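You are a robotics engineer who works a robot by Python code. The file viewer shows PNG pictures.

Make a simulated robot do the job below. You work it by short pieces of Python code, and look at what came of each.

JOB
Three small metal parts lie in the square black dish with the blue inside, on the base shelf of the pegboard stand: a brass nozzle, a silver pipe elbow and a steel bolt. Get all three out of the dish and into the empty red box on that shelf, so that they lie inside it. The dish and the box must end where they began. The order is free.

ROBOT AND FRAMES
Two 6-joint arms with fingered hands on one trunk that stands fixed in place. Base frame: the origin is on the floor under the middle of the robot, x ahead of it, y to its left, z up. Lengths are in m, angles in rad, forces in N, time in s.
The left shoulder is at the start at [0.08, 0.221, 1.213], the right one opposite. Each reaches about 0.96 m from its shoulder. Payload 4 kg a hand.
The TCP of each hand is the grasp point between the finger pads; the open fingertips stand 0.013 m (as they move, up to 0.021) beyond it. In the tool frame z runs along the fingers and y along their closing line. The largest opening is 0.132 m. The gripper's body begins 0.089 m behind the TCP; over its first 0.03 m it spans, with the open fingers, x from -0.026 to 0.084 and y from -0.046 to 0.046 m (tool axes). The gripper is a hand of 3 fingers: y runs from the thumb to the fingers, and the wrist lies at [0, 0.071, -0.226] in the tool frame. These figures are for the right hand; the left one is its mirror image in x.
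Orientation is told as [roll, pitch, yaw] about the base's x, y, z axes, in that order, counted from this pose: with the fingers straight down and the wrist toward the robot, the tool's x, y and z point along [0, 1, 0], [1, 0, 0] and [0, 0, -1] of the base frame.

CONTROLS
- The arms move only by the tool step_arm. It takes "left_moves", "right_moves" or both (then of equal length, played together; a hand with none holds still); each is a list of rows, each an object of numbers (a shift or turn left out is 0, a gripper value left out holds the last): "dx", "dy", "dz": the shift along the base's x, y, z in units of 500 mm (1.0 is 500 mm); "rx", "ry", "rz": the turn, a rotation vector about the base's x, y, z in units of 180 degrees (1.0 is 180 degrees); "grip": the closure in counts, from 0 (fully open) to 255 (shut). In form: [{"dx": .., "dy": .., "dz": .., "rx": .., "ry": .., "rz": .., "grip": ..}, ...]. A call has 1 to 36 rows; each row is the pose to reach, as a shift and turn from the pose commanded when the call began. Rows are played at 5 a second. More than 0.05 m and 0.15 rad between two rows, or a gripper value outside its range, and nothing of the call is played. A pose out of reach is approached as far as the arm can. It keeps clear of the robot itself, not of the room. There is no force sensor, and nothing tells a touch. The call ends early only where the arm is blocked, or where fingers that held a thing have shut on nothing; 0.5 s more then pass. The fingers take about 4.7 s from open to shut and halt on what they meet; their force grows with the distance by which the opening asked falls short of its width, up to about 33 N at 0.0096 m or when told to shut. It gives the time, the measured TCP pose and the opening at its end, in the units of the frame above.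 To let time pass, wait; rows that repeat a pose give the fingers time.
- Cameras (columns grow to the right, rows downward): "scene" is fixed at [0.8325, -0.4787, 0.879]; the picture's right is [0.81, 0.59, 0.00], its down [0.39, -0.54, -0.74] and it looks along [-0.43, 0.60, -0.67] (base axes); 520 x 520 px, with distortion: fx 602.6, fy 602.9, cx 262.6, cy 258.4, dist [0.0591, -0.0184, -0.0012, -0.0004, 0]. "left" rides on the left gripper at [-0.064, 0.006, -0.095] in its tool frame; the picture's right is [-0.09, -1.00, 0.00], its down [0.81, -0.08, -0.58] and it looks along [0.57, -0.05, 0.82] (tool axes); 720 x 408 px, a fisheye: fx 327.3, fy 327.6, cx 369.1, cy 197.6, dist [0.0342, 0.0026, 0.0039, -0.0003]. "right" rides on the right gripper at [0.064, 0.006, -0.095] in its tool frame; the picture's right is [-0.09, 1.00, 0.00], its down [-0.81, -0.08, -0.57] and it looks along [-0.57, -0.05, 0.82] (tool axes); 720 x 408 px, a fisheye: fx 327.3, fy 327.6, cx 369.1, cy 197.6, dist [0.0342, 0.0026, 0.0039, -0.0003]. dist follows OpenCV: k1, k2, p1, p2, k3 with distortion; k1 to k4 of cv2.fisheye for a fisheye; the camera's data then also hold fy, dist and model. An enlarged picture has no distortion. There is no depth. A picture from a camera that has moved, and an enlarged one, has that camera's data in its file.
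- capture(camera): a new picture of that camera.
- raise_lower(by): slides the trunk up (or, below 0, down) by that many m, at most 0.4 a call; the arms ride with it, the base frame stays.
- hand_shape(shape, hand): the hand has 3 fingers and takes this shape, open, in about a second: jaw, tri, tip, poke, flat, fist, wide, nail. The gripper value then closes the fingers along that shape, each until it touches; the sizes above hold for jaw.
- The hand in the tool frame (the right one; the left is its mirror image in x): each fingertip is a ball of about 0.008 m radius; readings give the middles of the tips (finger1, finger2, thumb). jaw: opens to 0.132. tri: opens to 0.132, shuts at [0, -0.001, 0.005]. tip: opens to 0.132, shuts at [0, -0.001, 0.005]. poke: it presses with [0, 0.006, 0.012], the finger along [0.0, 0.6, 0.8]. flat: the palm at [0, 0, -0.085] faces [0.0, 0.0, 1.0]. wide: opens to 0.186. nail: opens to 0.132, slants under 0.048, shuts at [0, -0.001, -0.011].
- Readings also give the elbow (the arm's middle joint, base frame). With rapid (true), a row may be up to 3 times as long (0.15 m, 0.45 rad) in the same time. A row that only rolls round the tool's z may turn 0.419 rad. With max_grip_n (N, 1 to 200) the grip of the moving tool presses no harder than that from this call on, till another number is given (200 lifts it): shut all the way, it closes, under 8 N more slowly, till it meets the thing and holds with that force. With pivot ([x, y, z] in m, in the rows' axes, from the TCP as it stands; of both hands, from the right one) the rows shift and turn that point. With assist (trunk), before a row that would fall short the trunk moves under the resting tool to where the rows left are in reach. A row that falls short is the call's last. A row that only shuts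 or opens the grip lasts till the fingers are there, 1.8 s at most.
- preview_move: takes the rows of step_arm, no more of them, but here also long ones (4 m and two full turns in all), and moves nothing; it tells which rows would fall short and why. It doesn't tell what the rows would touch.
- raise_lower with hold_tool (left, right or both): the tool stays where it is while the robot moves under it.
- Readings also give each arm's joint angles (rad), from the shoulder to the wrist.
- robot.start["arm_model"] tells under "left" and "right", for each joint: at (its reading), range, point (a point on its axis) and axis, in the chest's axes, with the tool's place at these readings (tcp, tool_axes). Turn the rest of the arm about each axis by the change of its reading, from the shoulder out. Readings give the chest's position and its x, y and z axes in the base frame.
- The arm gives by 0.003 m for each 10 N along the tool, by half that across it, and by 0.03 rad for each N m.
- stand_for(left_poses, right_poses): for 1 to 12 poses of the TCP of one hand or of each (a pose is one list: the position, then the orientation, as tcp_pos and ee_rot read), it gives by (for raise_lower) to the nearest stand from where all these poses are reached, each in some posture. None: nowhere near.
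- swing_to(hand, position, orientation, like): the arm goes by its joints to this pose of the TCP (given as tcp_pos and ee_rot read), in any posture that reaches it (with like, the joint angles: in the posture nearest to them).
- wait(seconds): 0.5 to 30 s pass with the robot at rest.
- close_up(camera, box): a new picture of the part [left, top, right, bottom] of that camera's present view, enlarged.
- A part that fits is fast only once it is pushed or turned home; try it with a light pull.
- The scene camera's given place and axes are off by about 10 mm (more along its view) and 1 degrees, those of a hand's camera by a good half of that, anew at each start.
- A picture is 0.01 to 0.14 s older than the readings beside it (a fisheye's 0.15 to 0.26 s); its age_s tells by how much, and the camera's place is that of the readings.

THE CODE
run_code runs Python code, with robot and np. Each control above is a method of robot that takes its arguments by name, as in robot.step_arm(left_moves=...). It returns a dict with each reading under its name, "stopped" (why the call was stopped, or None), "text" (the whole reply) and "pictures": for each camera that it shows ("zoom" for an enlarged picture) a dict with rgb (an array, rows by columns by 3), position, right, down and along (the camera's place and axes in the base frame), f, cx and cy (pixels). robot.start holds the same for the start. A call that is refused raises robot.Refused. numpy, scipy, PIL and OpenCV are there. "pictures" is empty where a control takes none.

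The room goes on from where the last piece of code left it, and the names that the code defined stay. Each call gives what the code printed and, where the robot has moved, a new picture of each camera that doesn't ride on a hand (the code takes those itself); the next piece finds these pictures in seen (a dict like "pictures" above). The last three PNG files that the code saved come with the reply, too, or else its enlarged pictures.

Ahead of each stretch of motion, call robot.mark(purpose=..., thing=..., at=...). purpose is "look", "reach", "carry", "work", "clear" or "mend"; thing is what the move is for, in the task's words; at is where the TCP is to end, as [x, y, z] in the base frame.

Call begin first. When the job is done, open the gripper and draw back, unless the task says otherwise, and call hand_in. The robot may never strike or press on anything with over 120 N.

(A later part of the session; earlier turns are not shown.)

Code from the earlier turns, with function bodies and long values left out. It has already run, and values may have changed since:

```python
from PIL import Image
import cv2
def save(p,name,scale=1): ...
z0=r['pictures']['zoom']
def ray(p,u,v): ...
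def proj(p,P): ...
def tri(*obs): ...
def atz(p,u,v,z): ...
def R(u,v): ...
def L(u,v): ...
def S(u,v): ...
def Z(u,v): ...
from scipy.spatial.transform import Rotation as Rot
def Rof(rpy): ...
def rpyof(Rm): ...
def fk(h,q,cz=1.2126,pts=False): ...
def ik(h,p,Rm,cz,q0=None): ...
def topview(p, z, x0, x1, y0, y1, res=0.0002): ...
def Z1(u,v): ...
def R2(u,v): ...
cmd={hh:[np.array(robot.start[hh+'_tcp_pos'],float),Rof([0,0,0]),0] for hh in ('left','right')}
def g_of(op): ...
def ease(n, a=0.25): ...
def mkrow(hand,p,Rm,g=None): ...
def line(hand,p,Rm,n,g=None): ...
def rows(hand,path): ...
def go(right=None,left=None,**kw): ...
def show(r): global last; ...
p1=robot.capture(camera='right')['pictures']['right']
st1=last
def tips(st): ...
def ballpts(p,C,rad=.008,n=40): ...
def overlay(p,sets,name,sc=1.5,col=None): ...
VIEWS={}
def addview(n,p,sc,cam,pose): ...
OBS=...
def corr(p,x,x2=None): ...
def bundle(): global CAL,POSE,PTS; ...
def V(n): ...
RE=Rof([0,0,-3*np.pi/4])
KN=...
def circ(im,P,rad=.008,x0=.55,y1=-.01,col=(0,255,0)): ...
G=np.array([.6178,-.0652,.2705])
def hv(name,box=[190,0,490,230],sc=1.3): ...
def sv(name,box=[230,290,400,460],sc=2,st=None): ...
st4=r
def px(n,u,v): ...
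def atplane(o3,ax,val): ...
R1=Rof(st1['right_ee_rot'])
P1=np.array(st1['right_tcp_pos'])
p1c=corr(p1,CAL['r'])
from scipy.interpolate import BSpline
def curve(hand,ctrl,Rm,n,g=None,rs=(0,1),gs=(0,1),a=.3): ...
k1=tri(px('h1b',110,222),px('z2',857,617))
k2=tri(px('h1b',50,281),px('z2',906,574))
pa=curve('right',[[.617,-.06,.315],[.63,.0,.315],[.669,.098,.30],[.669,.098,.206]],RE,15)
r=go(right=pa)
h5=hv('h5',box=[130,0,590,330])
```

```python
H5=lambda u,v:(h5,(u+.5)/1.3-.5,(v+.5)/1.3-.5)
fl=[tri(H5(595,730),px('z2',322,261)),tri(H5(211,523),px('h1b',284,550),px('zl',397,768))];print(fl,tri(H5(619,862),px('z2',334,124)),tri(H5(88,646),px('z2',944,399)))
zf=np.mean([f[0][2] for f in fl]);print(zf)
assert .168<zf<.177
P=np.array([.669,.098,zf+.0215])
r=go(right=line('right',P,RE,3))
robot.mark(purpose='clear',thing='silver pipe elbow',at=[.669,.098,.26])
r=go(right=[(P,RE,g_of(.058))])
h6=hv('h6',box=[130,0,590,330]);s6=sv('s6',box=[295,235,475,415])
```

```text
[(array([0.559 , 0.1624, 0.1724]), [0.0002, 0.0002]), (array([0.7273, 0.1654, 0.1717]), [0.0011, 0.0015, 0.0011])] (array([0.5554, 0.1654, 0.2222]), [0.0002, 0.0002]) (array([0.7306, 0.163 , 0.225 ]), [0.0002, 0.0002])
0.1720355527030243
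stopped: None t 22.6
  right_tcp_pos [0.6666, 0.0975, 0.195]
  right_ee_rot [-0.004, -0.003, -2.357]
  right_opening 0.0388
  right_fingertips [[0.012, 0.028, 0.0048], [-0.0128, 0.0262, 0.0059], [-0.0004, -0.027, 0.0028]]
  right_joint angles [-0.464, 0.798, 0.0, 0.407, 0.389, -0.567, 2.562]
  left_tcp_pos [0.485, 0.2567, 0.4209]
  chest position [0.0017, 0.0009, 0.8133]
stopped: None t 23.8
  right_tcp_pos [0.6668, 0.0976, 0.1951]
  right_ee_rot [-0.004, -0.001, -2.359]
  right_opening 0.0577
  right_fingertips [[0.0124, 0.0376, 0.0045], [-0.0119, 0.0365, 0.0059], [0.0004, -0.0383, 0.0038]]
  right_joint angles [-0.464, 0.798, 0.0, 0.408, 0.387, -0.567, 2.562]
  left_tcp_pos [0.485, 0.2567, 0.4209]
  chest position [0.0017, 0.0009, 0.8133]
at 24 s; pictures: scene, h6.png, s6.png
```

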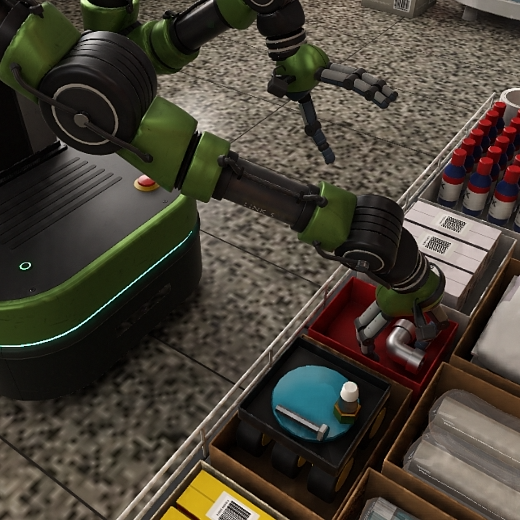

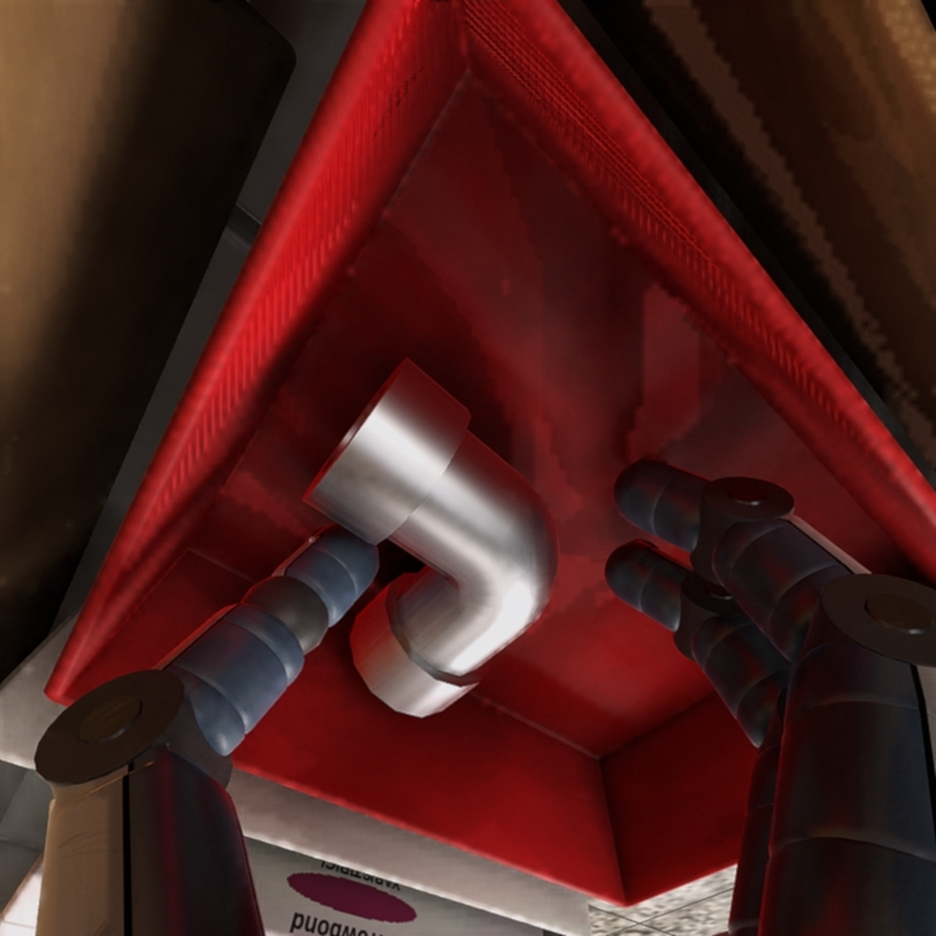

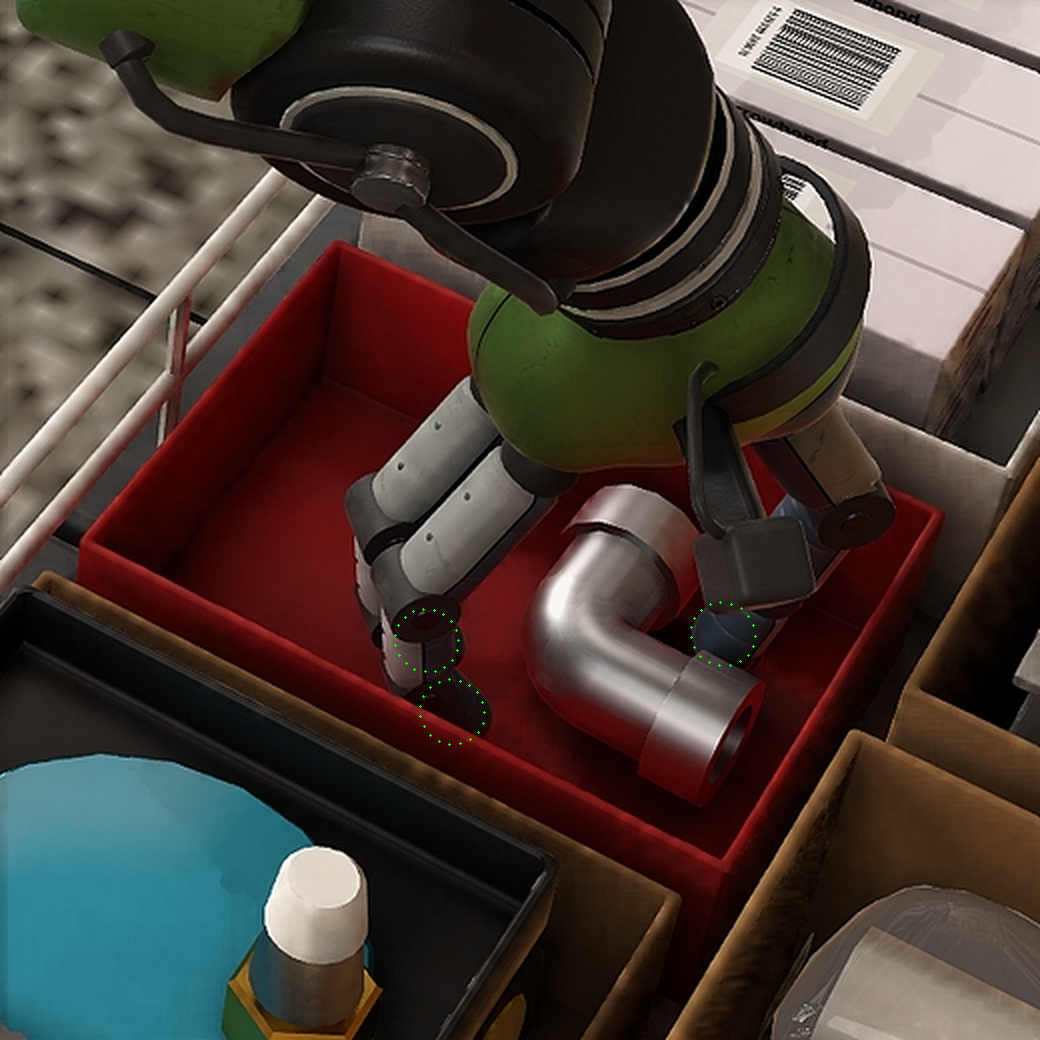

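```python
RB=Rof([0,0,-np.pi/2])
robot.mark(purpose='reach',thing='steel bolt',at=[.641,-.119,.264])
pa=curve('right',[[.669,.098,.31],[.645,.02,.345],[.641,-.119,.35],[.641,-.119,.288]],RB,20,g=g_of(.020),rs=(.14,.8),gs=(.15,.8),a=.22)
print(np.array([w[0] for w in pa]))
r=go(right=pa);st7=r
h7=hv('h7',box=[220,40,520,260],sc=1.5);s7=sv('s7',box=[230,330,400,500])
```

```text
[[ 0.669   0.098   0.1962]
 [ 0.669   0.0979  0.2042]
 [ 0.6689  0.0975  0.2174]
 [ 0.6685  0.0965  0.236 ]
 [ 0.6677  0.0939  0.2587]
 [ 0.6663  0.0893  0.2816]
 [ 0.6639  0.0814  0.3034]
 [ 0.6597  0.0679  0.3218]
 [ 0.6539  0.0479  0.332 ]
 [ 0.6495  0.0259  0.3384]
 [ 0.6464  0.0031  0.3428]
 [ 0.6444 -0.0199  0.3456]
 [ 0.6432 -0.0432  0.3472]
 [ 0.6425 -0.0665  0.347 ]
 [ 0.6419 -0.0891  0.3416]
 [ 0.6413 -0.1073  0.328 ]
 [ 0.6411 -0.1158  0.3116]
 [ 0.641  -0.1184  0.2986]
 [ 0.641  -0.119   0.2907]
 [ 0.641  -0.119   0.288 ]]
stopped: None t 28.3
  right_tcp_pos [0.6408, -0.1196, 0.2891]
  right_ee_rot [0.001, -0.001, -1.572]
  right_opening 0.0197
  right_fingertips [[0.0114, 0.0182, 0.0048], [-0.0126, 0.0182, 0.0045], [-0.0004, -0.0194, 0.0038]]
  right_joint angles [-0.056, 0.508, 0.0, 1.206, 0.698, -1.642, 1.705]
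  left_tcp_pos [0.485, 0.2564, 0.4211]
  chest position [0.0016, 0.0003, 0.8133]
at 28 s; pictures: scene, h7.png, s7.png
```

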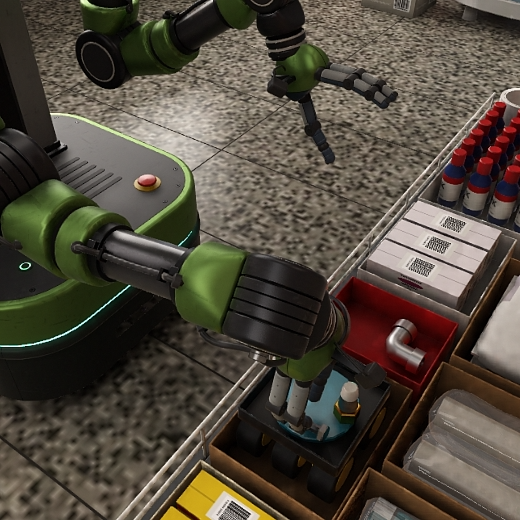

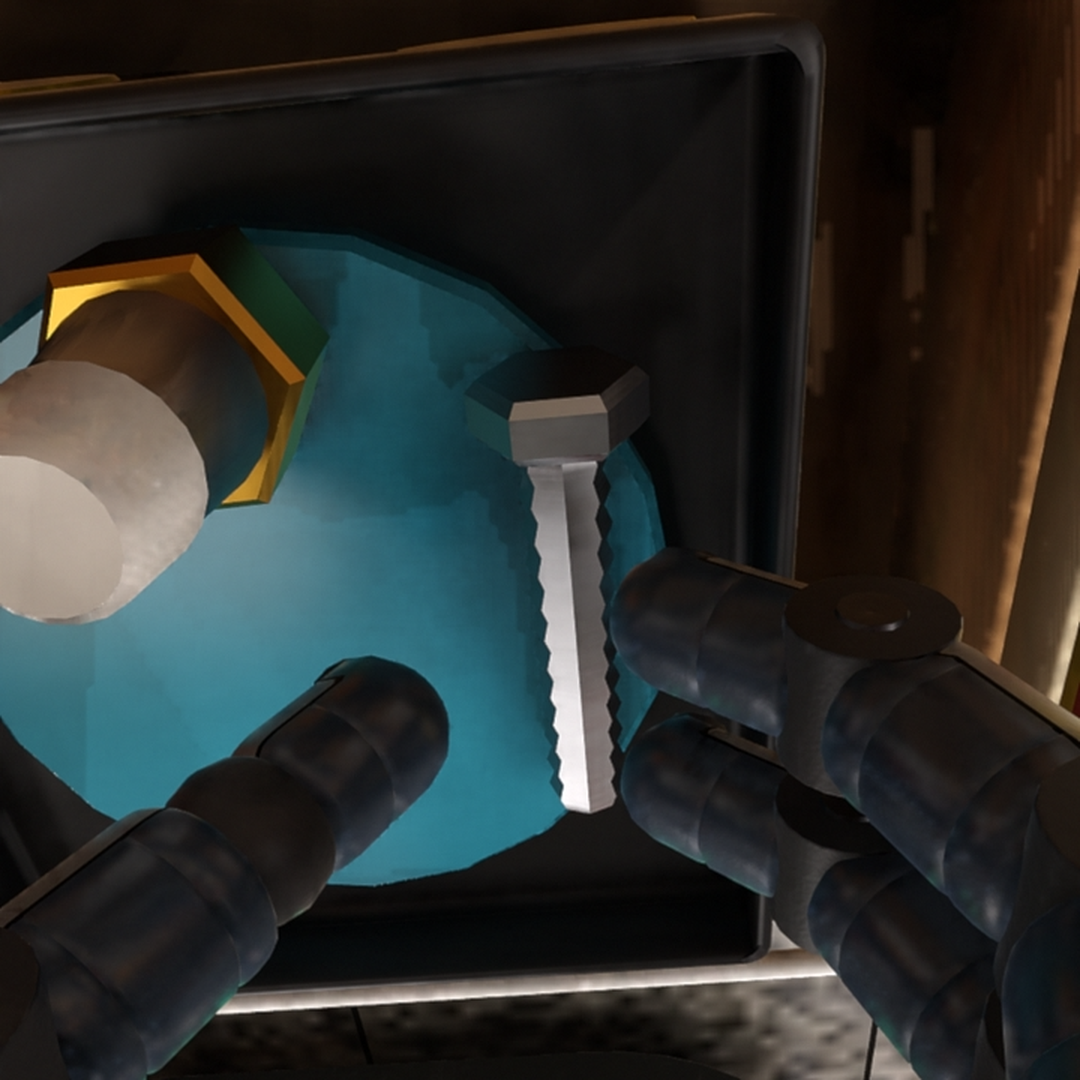

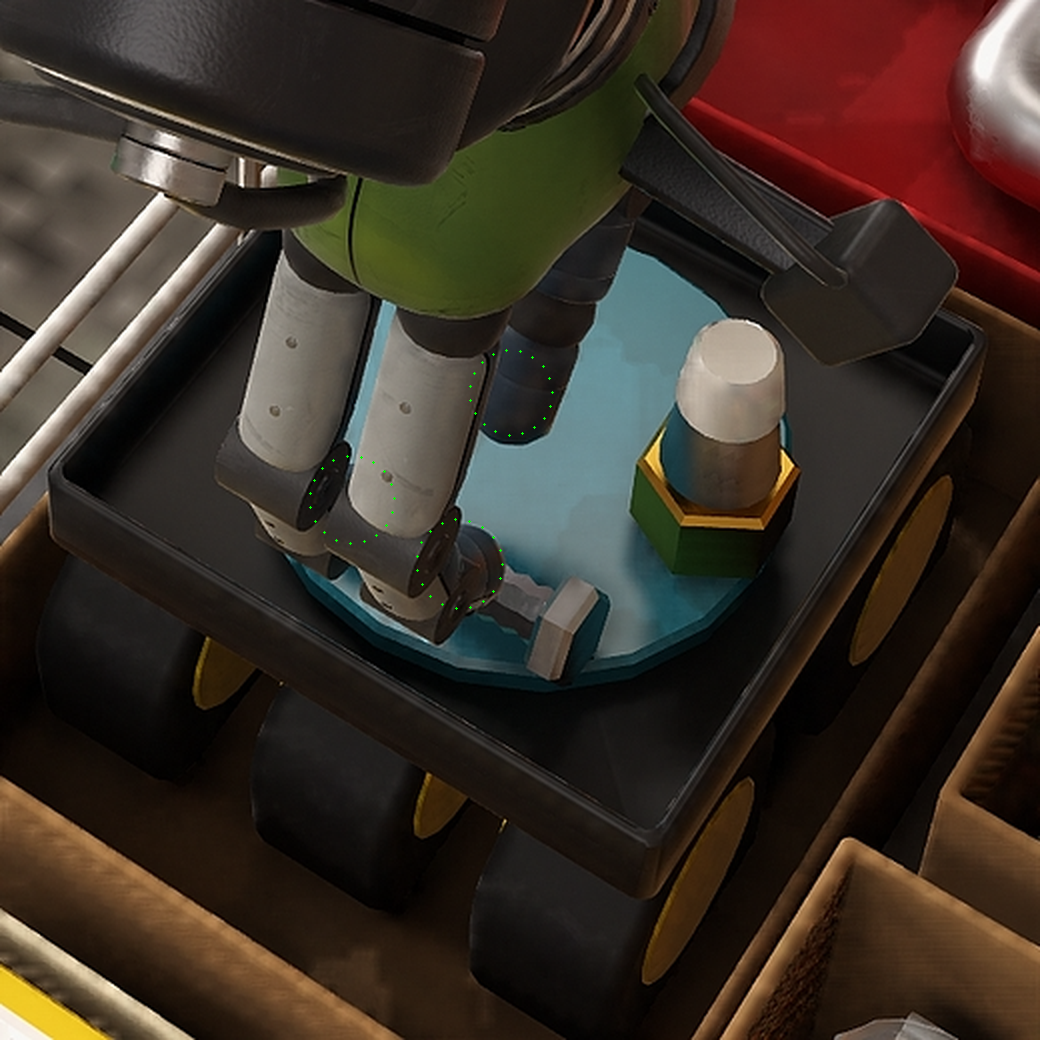

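```python
h7r=robot.close_up(camera='right',box=[220,40,520,260])['pictures']['zoom'];addview('h7',h7r,1.5,'r','r7')
s7r=robot.close_up(camera='scene',box=[230,330,400,500])['pictures']['zoom'];addview('s7',s7r,2,'s',None)
for n,uv in dict(hexb1=(330,335),hext1=(304,381),hext0=(269,504),hext2=(196,254),hd1=(607,413),hd2=(509,419),tip2=(590,813),tip1=(615,802),A=(768,957)).items(): OBS[n]['h7']=uv;print(n,uv,(proj(V('h7'),PTS[n])[0]+.5)*1.5-.5)
OBS['D2']=dict(h7=(806,38),s7=(648,836))
OBS['hexb2']=dict(h7=(240,228),s7=(757,576))
OBS['dip']=dict(h7=(871,610),s7=(459,601))
T7=tips(st7)
KN+=[('h7',T7[0],(682,620),.0006),('h7',T7[1],(683,778),.0006),('h7',T7[2],(382,722),.0006),('s7',T7[2],(512,397),.001)]
bundle();print(T7)
for z in (.258,.260):
    print(z,[atz(*px('h7',u,v),z) for u,v in ((778,540),(797,540),(795,200),(817,200),(537,540),(610,540),(548,700),(613,700))])
h7b=hv('h7b',box=[350,110,500,230],sc=1.4)
im=topview(V('h7'),.258,.58,.72,-.17,-.07,res=.00015);Image.fromarray((255*(im/255.)**.65).astype('uint8')).save('t2.png')
```

```text
hexb1 (330, 335) [322.4219 323.3595]
hext1 (304, 381) [298.0171 365.0323]
hext0 (269, 504) [261.6179 491.3171]
hext2 (196, 254) [186.0616 239.3168]
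hd1 (607, 413) [598.6344 394.6564]
hd2 (509, 419) [501.0204 404.8735]
tip2 (590, 813) [582.3188 800.0683]
tip1 (615, 802) [607.7398 792.4401]
A (768, 957) [758.6197 951.1172]
rms 0.5790564173965272 max 2.4001643783830295
{'s': array([-0.0046, -0.0027, -0.0066, -0.0006,  0.0161,  0.0078]), 'r': array([-0.0017, -0.0061, -0.0039, -0.0071,  0.0069, -0.0044]), 'l': array([ 0.0007, -0.0006,  0.0099,  0.0041,  0.0042, -0.0157])} {'r0': array([ 0.0003, -0.0003,  0.0002, -0.0011,  0.0002, -0.0005]), 'r1': array([-0.0001, -0.0004,  0.0003,  0.0013,  0.0001,  0.0004]), 'r2': array([ 0.0001,  0.0013, -0.0009, -0.0011,  0.0011, -0.0007]), 'r7': array([-0.0003, -0.0008,  0.    ,  0.0011, -0.001 ,  0.0004])}
hexb1 [ 0.6777 -0.0966  0.2512]
hexb0 [ 0.6637 -0.0888  0.2509]
hext1 [ 0.6775 -0.0966  0.2681]
hext0 [ 0.6635 -0.0892  0.2687]
hext2 [ 0.6913 -0.0881  0.2685]
hd1 [ 0.6716 -0.1298  0.2698]
hd2 [ 0.6715 -0.1188  0.2695]
tip1 [ 0.6056 -0.1283  0.2594]
tip2 [ 0.6052 -0.1243  0.2608]
noztop [ 0.6771 -0.0799  0.3049]
A [ 0.5682 -0.1534  0.2605]
B [ 0.5664 -0.0147  0.2584]
C [ 0.7037 -0.0141  0.2588]
D [ 0.7052 -0.153   0.2597]
r1 [0.5553 0.033  0.2215]
r2 [0.5553 0.1671 0.2219]
r3 [0.7297 0.1668 0.222 ]
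r4 [0.73   0.0334 0.2214]
rf3 [0.7261 0.1632 0.1752]
k1 [0.7248 0.0163 0.2271]
k2 [0.5555 0.0163 0.226 ]
w1 [0.7395 0.1847 0.227 ]
D2 [ 0.7036 -0.1521  0.2597]
hexb2 [ 0.6917 -0.0894  0.2544]
dip [ 0.6602 -0.1525  0.2985]
[[ 0.6522 -0.1378  0.2843]
 [ 0.6282 -0.1378  0.2846]
 [ 0.6404 -0.1002  0.2853]]
0.258 [array([ 0.6481, -0.1522,  0.258 ]), array([ 0.6479, -0.1547,  0.258 ]), array([ 0.6892, -0.1521,  0.258 ]), array([ 0.689 , -0.1545,  0.258 ]), array([ 0.651 , -0.1201,  0.258 ]), array([ 0.6501, -0.1298,  0.258 ]), array([ 0.6251, -0.1195,  0.258 ]), array([ 0.6242, -0.1291,  0.258 ])]
0.26 [array([ 0.6491, -0.1517,  0.26  ]), array([ 0.6489, -0.1542,  0.26  ]), array([ 0.6896, -0.1516,  0.26  ]), array([ 0.6894, -0.154 ,  0.26  ]), array([ 0.652 , -0.1202,  0.26  ]), array([ 0.6511, -0.1298,  0.26  ]), array([ 0.6264, -0.1196,  0.26  ]), array([ 0.6256, -0.129 ,  0.26  ])]
at 28 s; pictures: h7b.png, t2.png
```

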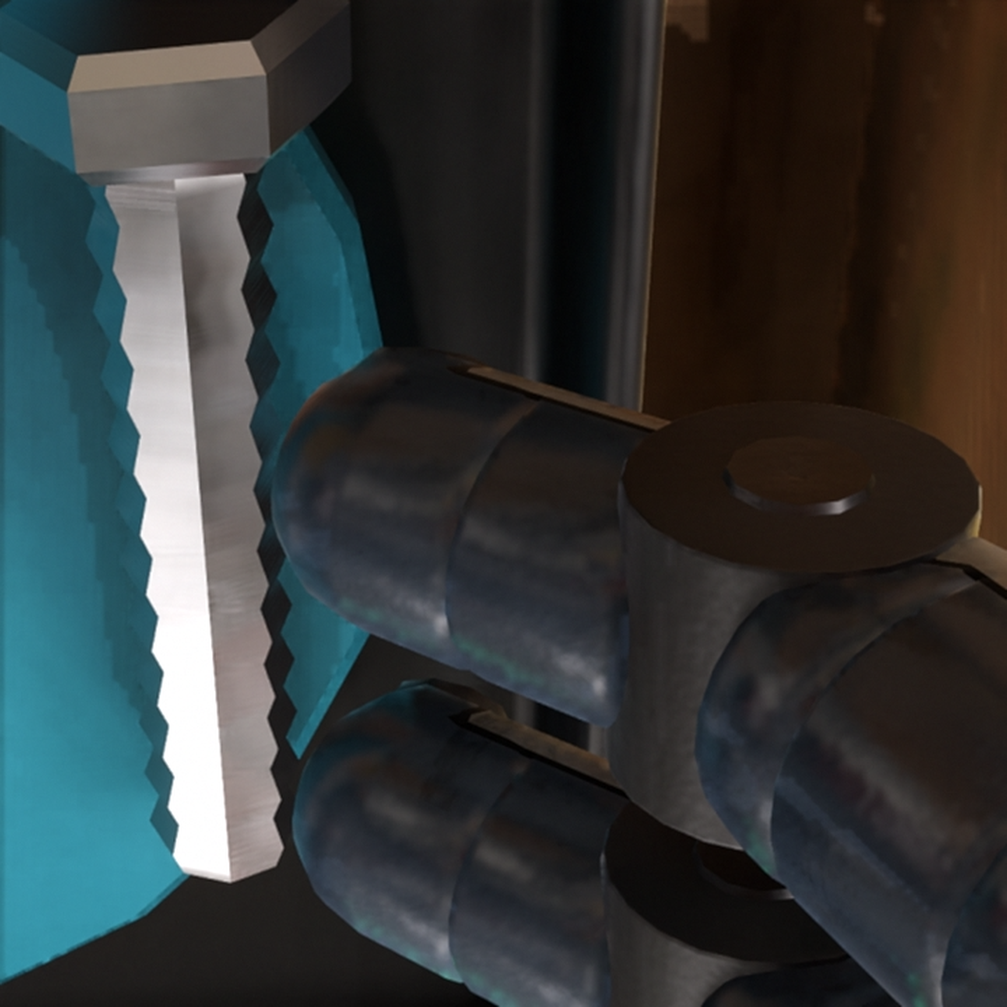

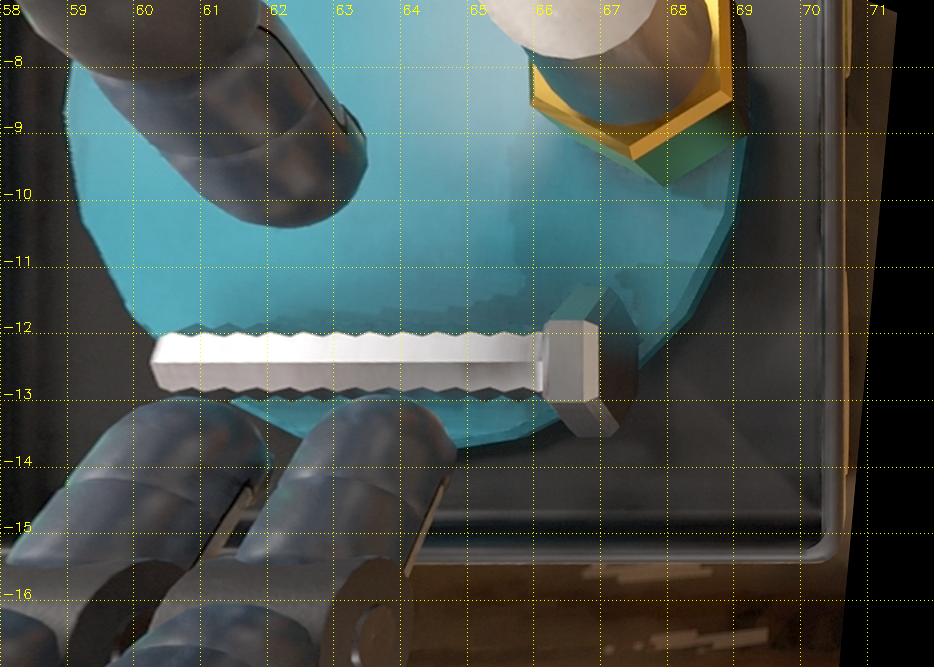

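```python
GB=np.array([.6415,-.1204,.2642])
r=go(right=curve('right',[[.6415,-.1206,.277],GB],RB,5));st8=r;print(tips(st8))
h8=hv('h8',box=[270,80,510,260],sc=1.4);s8=sv('s8',box=[250,370,360,480])
```

```text
stopped: None t 29.5
  right_tcp_pos [0.6411, -0.1207, 0.2674]
  right_ee_rot [0.003, -0.001, -1.572]
  right_opening 0.0203
  right_fingertips [[0.0114, 0.0182, 0.0048], [-0.0126, 0.0182, 0.0045], [-0.0004, -0.0194, 0.0038]]
  right_joint angles [-0.052, 0.511, 0.0, 1.133, 0.696, -1.588, 1.656]
  left_tcp_pos [0.4849, 0.2565, 0.4214]
  chest position [0.0013, 0.0004, 0.8134]
[[ 0.6525 -0.1389  0.2627]
 [ 0.6285 -0.1389  0.2629]
 [ 0.6407 -0.1013  0.2636]]
at 30 s; pictures: scene, h8.png, s8.png
```

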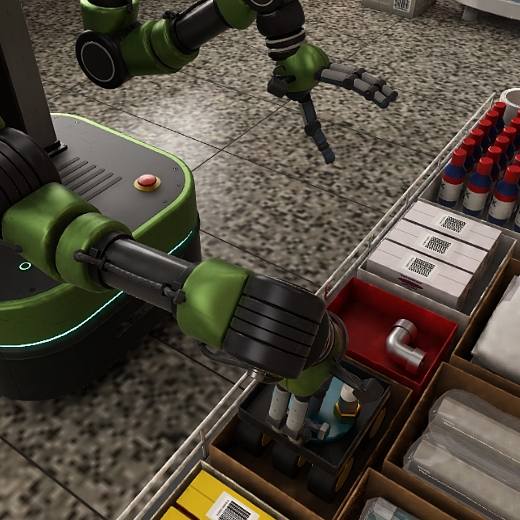

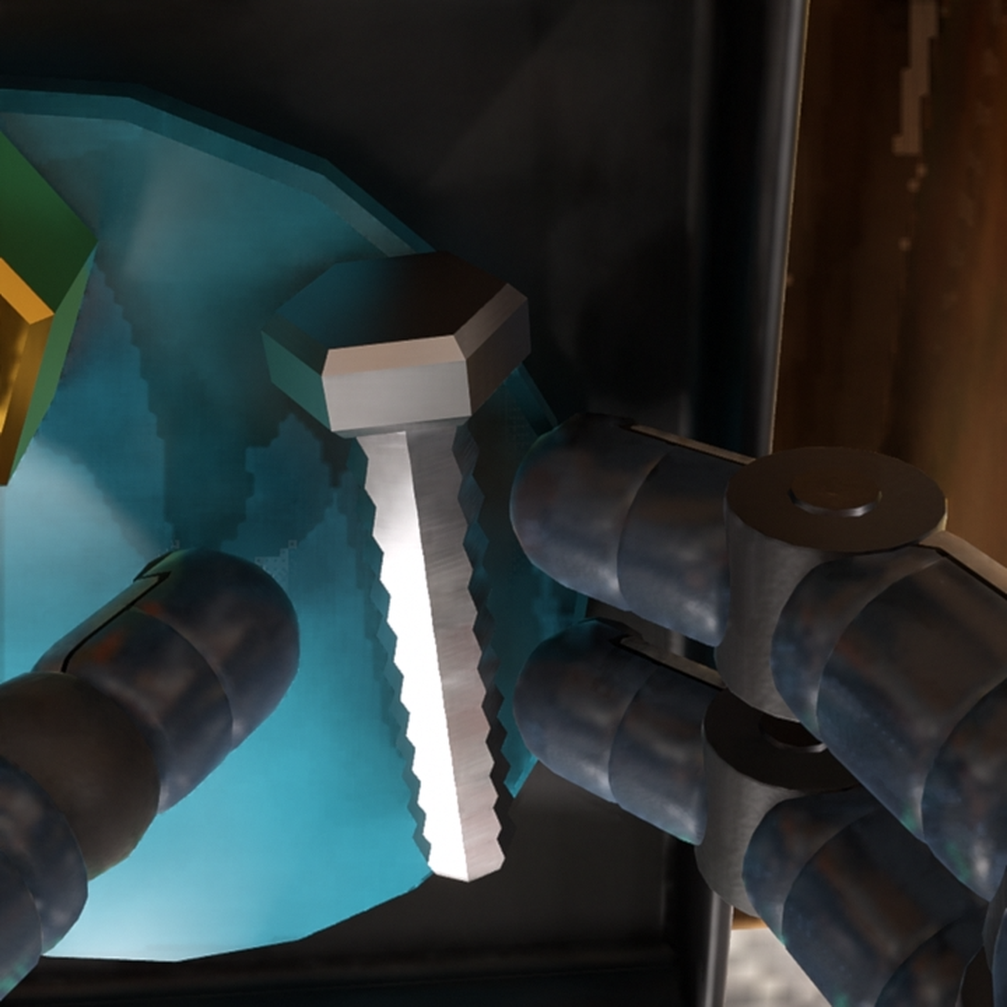

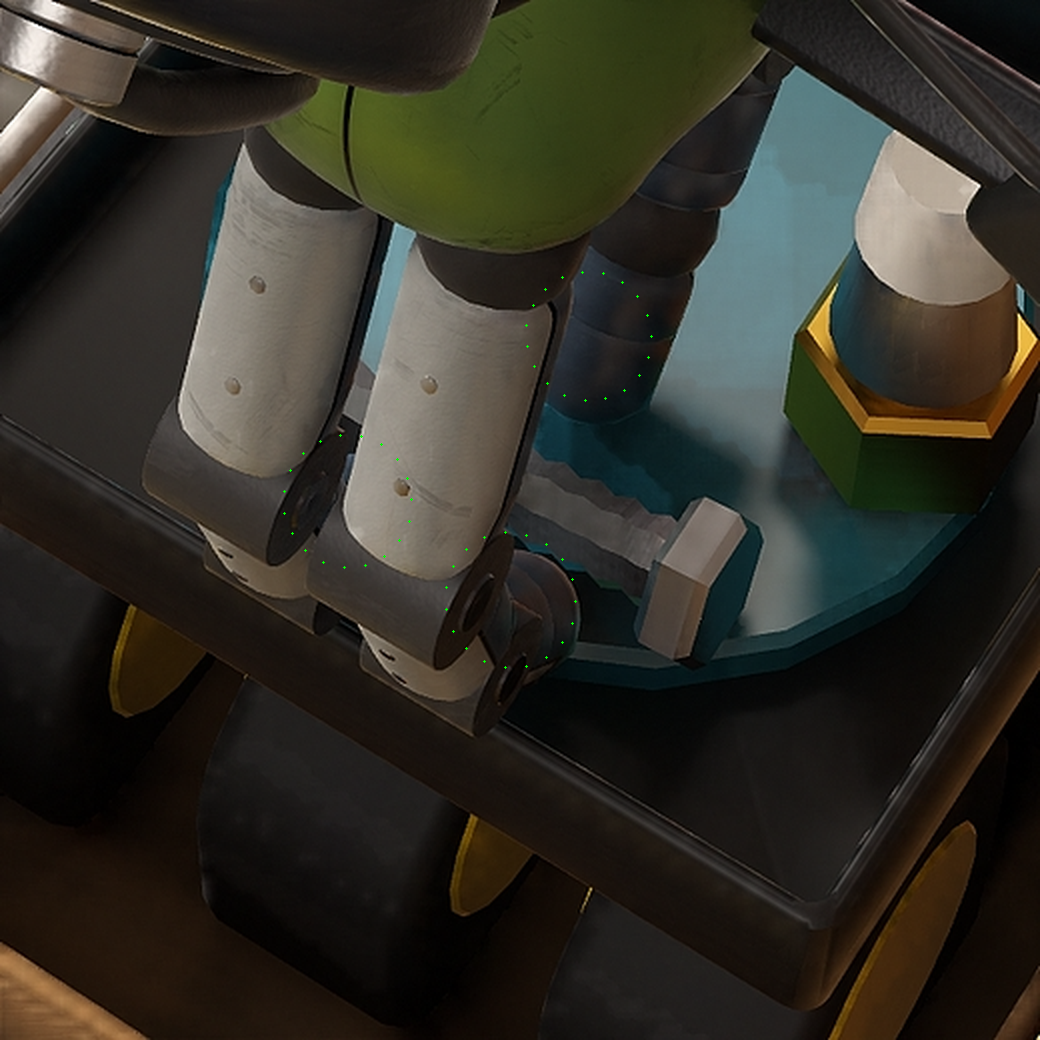

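```python
im=topview(h8,.258,.58,.72,-.17,-.07,res=.00015);Image.fromarray((255*(im/255.)**.65).astype('uint8')).save('t2.png')
for n,uv in dict(hexb1=(98,241),hext1=(53,316),hext0=(8,485),hd1=(467,360),hd2=(322,375),tip2=(470,880),tip1=(501,870)).items(): print(n,uv,(proj(h8,PTS[n])[0]+.5)*1.4-.5)
for n,uv in dict(hexb1=(852,508),hext1=(861,434),hd1=(696,584),hd2=(743,518),D2=(815,915)).items(): print(n,uv,(proj(s8,PTS[n])[0]+.5)*2-.5)
print(h8['position'],h8['f'])
print(robot.preview_move(right_moves=[dict(dx=0)])['text'])
zz=robot.close_up(camera='scene',box=[220,310,420,510])['pictures']['zoom']
Image.fromarray(np.dstack([z0['rgb'].mean(2),zz['rgb'].mean(2),zz['rgb'].mean(2)]).__truediv__(255).__pow__(.6).__mul__(255).astype('uint8')).resize((1040,1040),Image.LANCZOS).save('d.png')
print('dip',tri((h8,836/1.4,493/1.4),(s8,514/2,681/2)))
```

```text
hexb1 (98, 241) [ 93.6886 239.3984]
hext1 (53, 316) [ 50.178  315.3217]
hext0 (8, 485) [  2.8016 487.0542]
hd1 (467, 360) [490.5915 359.4684]
hd2 (322, 375) [347.8239 371.0372]
tip2 (470, 880) [466.1142 879.9256]
tip1 (501, 870) [501.0098 866.7224]
hexb1 (852, 508) [850.7915 508.2785]
hext1 (861, 434) [861.3579 432.0728]
hd1 (696, 584) [686.19   593.5768]
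hd2 (743, 518) [731.1311 529.5018]
D2 (815, 915) [816.5692 913.8527]
[ 0.7113 -0.1267  0.3604] 900.3
every row is in reach
right fingertips at the last pose, as now bent (base frame): [[0.653, -0.138, 0.259], [0.629, -0.138, 0.259], [0.641, -0.101, 0.26]]
dip (array([ 0.6621, -0.1553,  0.2765]), [0.0006, 0.0006])
at 30 s; pictures: scene, t2.png, d.png
```

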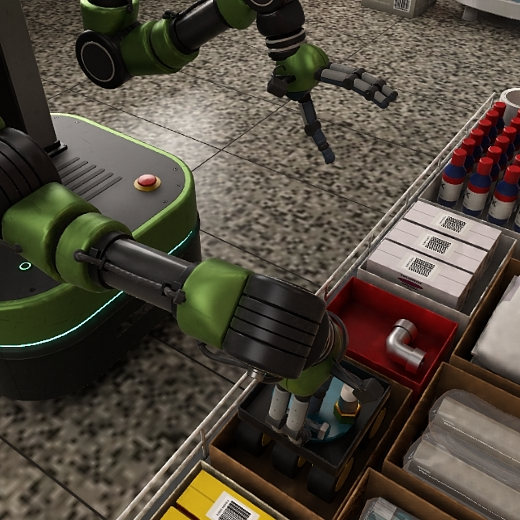

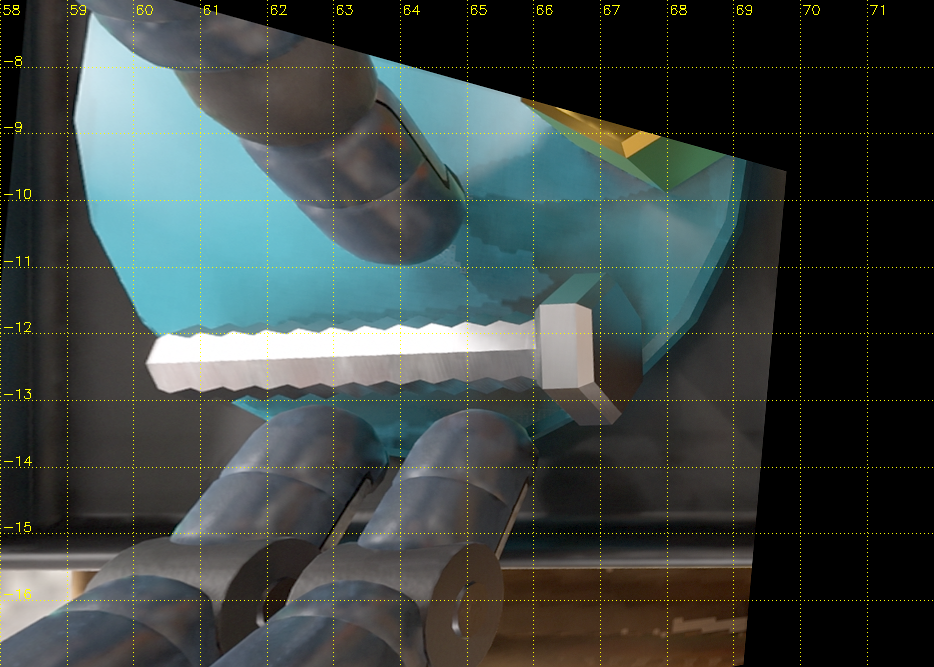

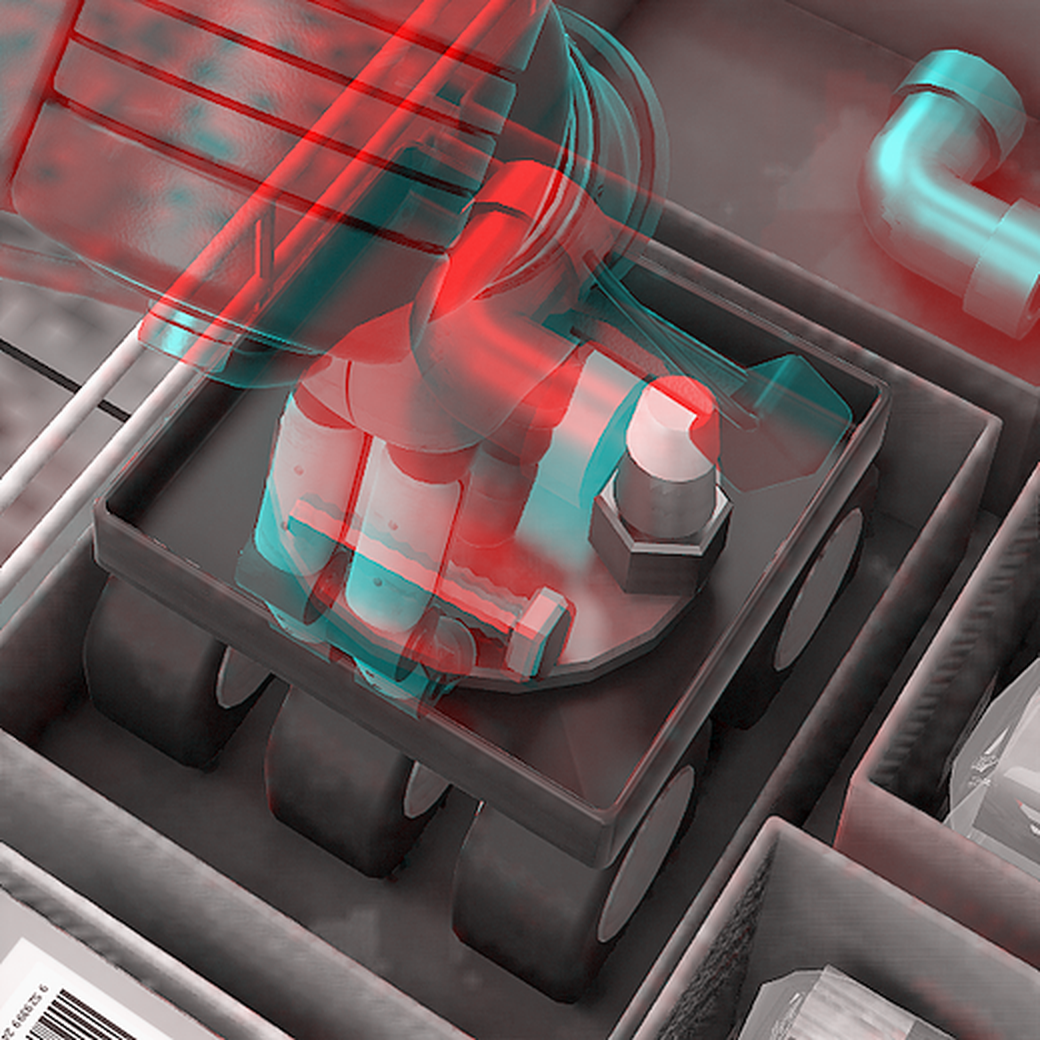

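```python
print(corr(h7r,CAL['r'])['position']-st7['right_tcp_pos'])
GB2=GB+[0,.0003,-.001]
r=go(right=[(GB2,RB,None),(GB2,RB,255)],max_grip_n=8);st9=r;print(tips(st9))
h9=hv('h9',box=[270,80,510,260],sc=1.4);s9=sv('s9',box=[250,370,360,480])
```

```text
[ 0.069  -0.0058  0.0941]
stopped: None t 30.8
  right_tcp_pos [0.6421, -0.1208, 0.2662]
  right_ee_rot [0.006, -0.001, -1.573]
  right_opening 0.0137
  right_fingertips [[0.0123, 0.0151, 0.0057], [-0.0117, 0.0129, 0.0047], [-0.0005, -0.0137, 0.0033]]
  right_joint angles [-0.052, 0.513, 0.0, 1.129, 0.696, -1.587, 1.655]
  left_tcp_pos [0.485, 0.2565, 0.4212]
  chest position [0.0013, 0.0004, 0.8133]
[[ 0.6544 -0.1359  0.2606]
 [ 0.6304 -0.1337  0.2614]
 [ 0.6416 -0.1071  0.2629]]
at 31 s; pictures: scene, h9.png, s9.png
```

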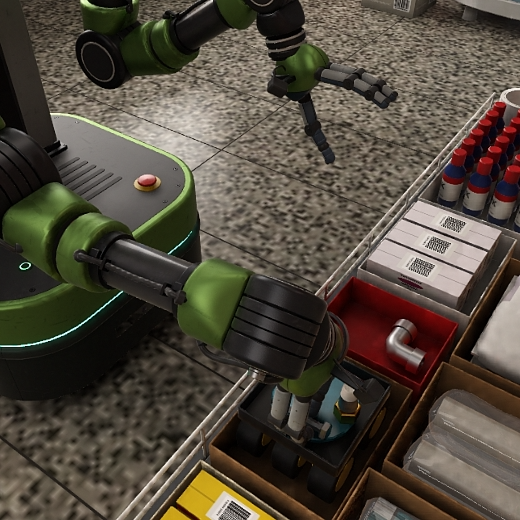

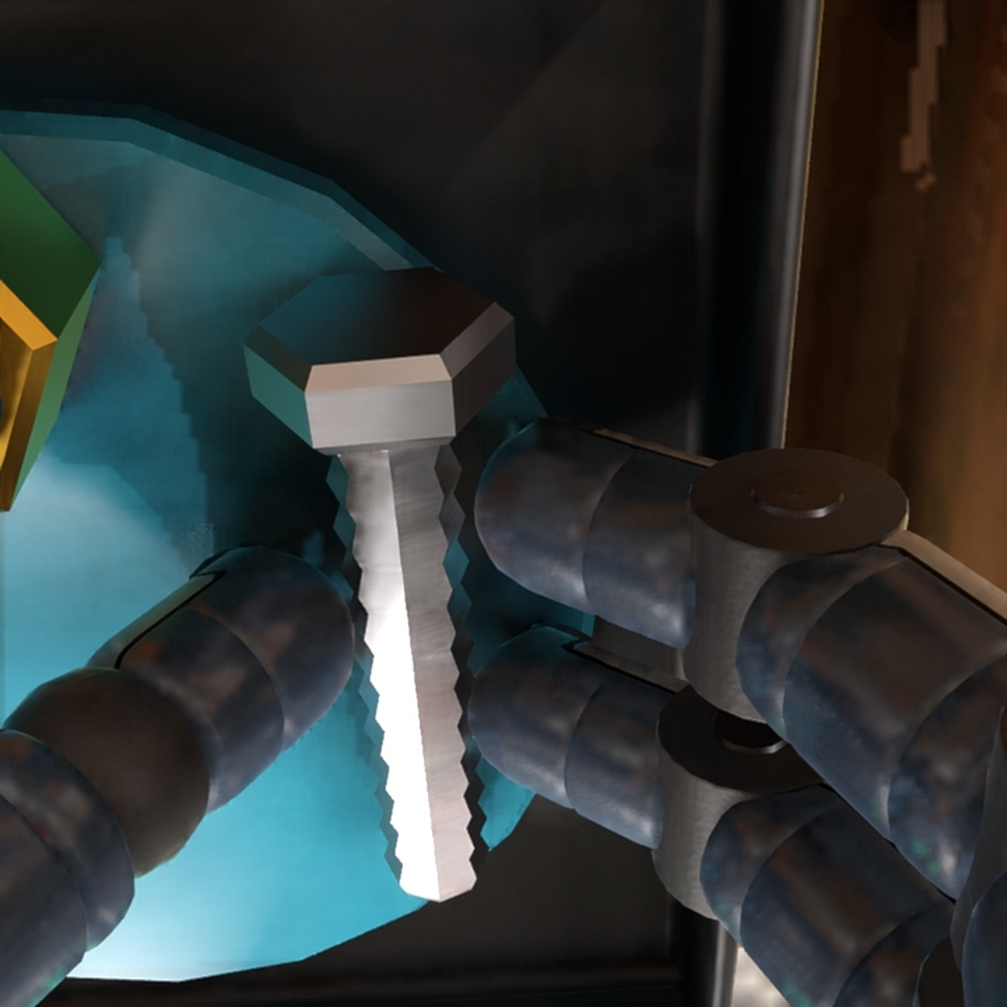

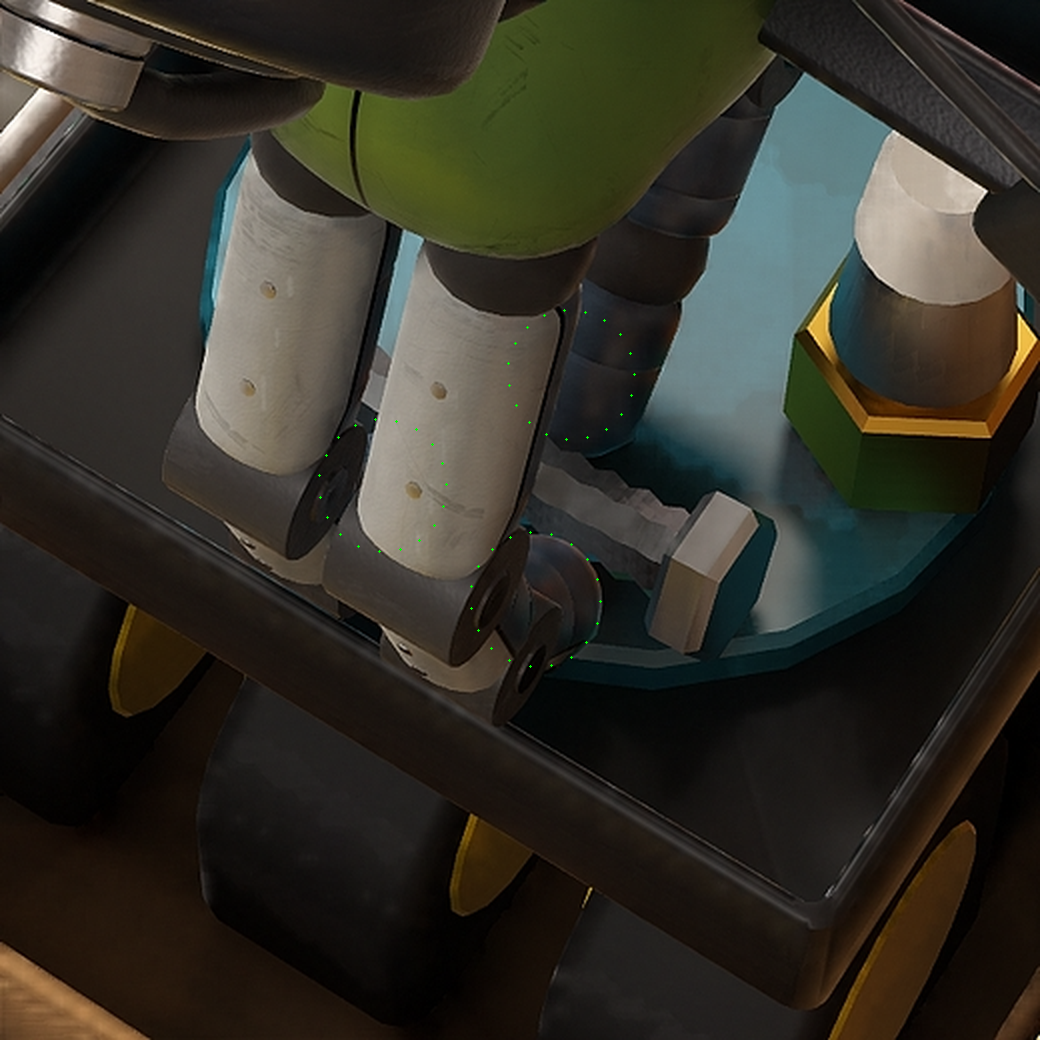

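```python
robot.mark(purpose='carry',thing='steel bolt',at=[.602,.108,.189])
r=go(right=[(GB2+[0,0,d],RB,None) for d in (.004,.010,.016,.020)]);st10=r;print(tips(st10))
h10=hv('h10',box=[270,80,510,260],sc=1.4);s10=sv('s10',box=[250,360,360,470])
```

```text
stopped: None t 32.1
  right_tcp_pos [0.6398, -0.1195, 0.283]
  right_ee_rot [-0.002, -0.001, -1.572]
  right_opening 0.0133
  right_fingertips [[0.0123, 0.0151, 0.0057], [-0.0117, 0.0129, 0.0047], [-0.0005, -0.0137, 0.0033]]
  right_joint angles [-0.054, 0.51, 0.0, 1.187, 0.698, -1.628, 1.693]
  left_tcp_pos [0.485, 0.2564, 0.4212]
  chest position [0.0016, 0.0003, 0.8133]
[[ 0.6521 -0.1346  0.2773]
 [ 0.6281 -0.1324  0.2783]
 [ 0.6393 -0.1058  0.2797]]
at 32 s; pictures: scene, h10.png, s10.png
```

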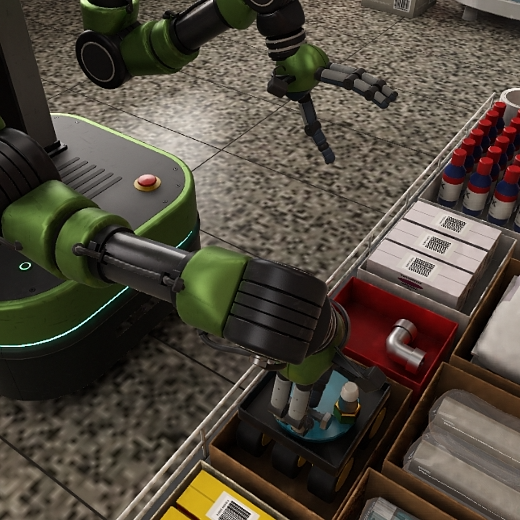

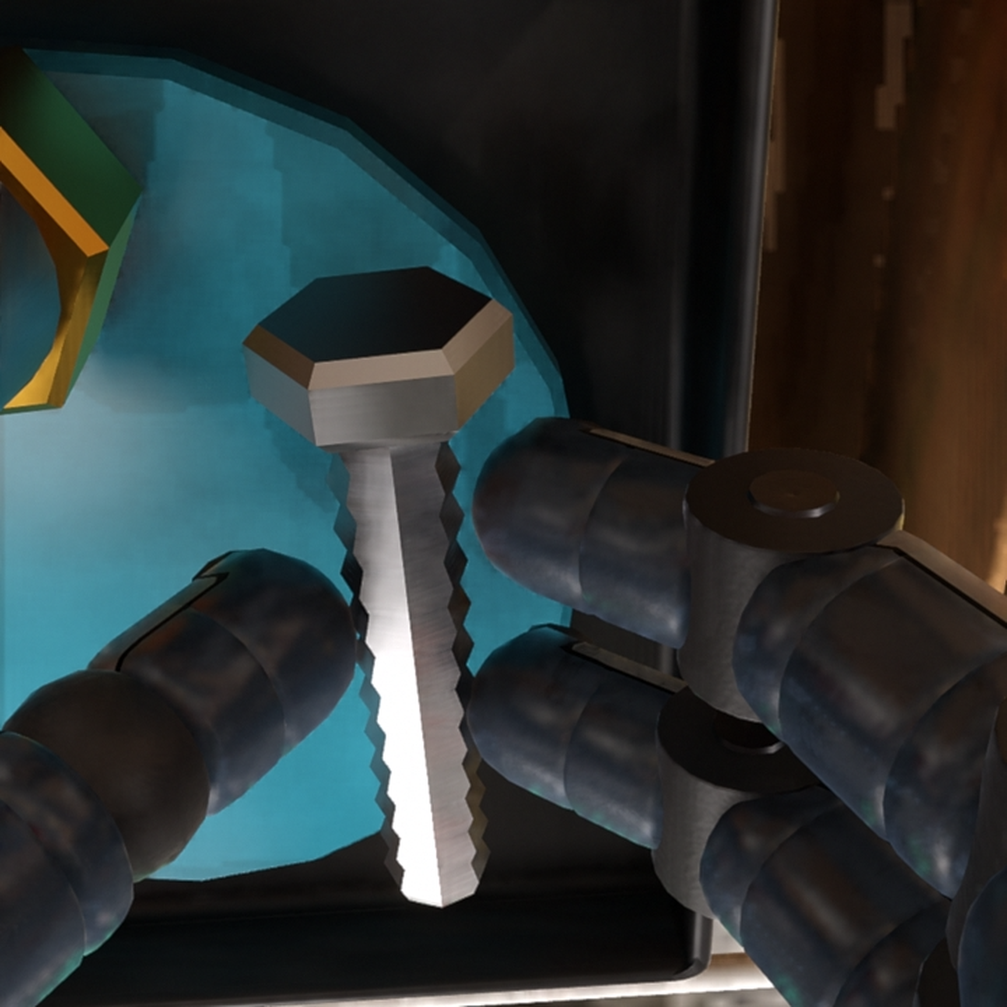

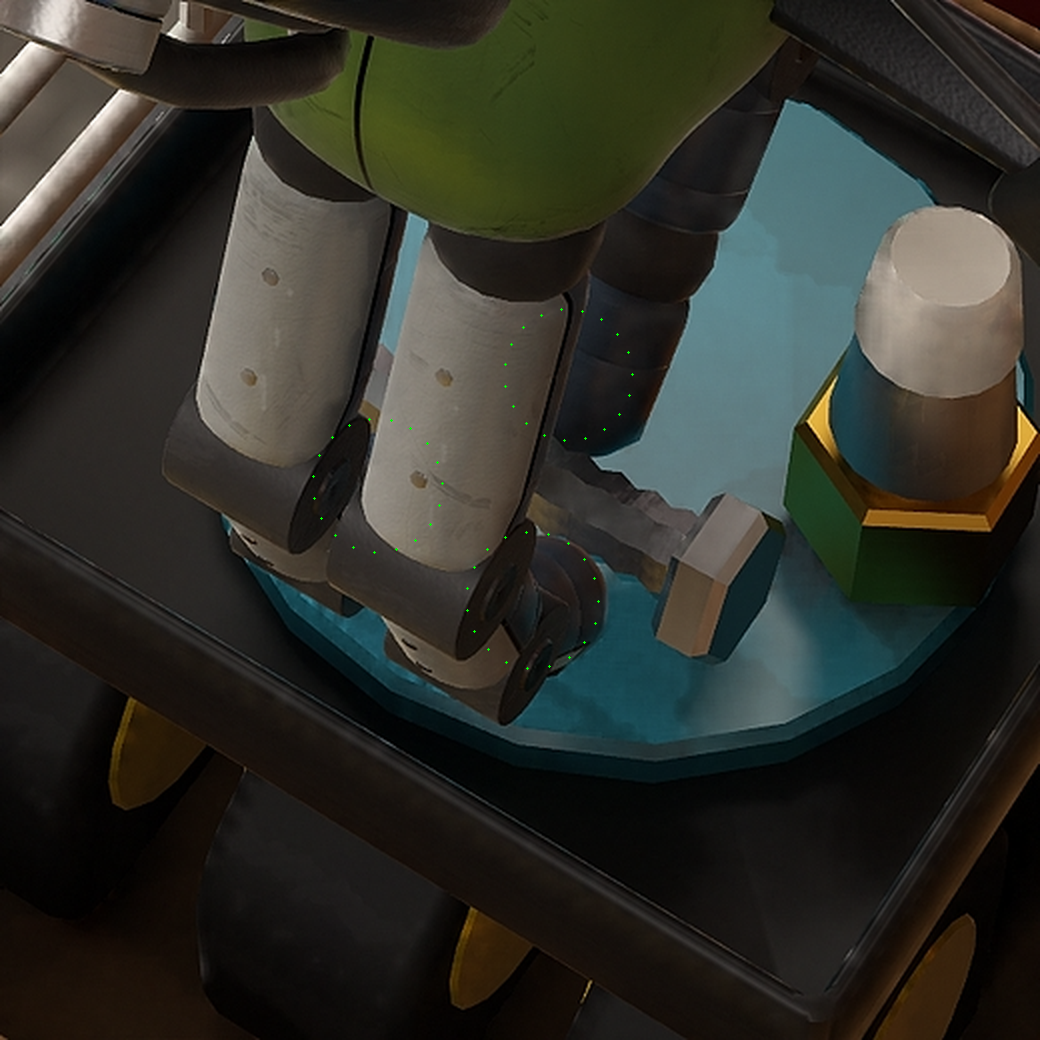

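```python
def side(p,st,xt,res=.0002):
    Rm=Rof(st['right_ee_rot']);P0=np.array(st['right_tcp_pos'])
    ys=np.arange(-.08,.08,res);zs=np.arange(-.08,.02,res);Y,Zz=np.meshgrid(ys,zs)
    P=P0+np.stack([np.where(Y.ravel()<0,xt[0],xt[1]),Y.ravel(),Zz.ravel()],1)@Rm.T
    uv=proj(p,P).reshape(Y.shape+(2,)).astype(np.float32);im=cv2.remap(np.ascontiguousarray(p['rgb']),uv[...,0],uv[...,1],cv2.INTER_CUBIC)
    im=(255*(im/255.)**.6).astype('uint8')
    for k in range(0,800,50): im[::4,k]=(255,255,0);cv2.putText(im,str(k//50-8),(k+2,14),0,.45,(255,255,0),1)
    for k in range(0,500,50): im[k,::4]=(255,255,0);cv2.putText(im,str(k//50-8),(2,k-2),0,.45,(255,255,0),1)
    return im
pw=corr(robot.capture(camera='right')['pictures']['right'],CAL['r'])
Image.fromarray(np.vstack([side(pw,st10,(.011,.021)),side(corr(p1,CAL['r']),st1,(.011,.021))])).save('side.png')
zb=corr(robot.close_up(camera='scene',box=[295,255,475,435])['pictures']['zoom'],CAL['s'])
Image.fromarray(topview(zb,.189,.54,.75,.01,.19,res=.00025)).save('t1.png')
```

```text
at 32 s; pictures: side.png, t1.png
```

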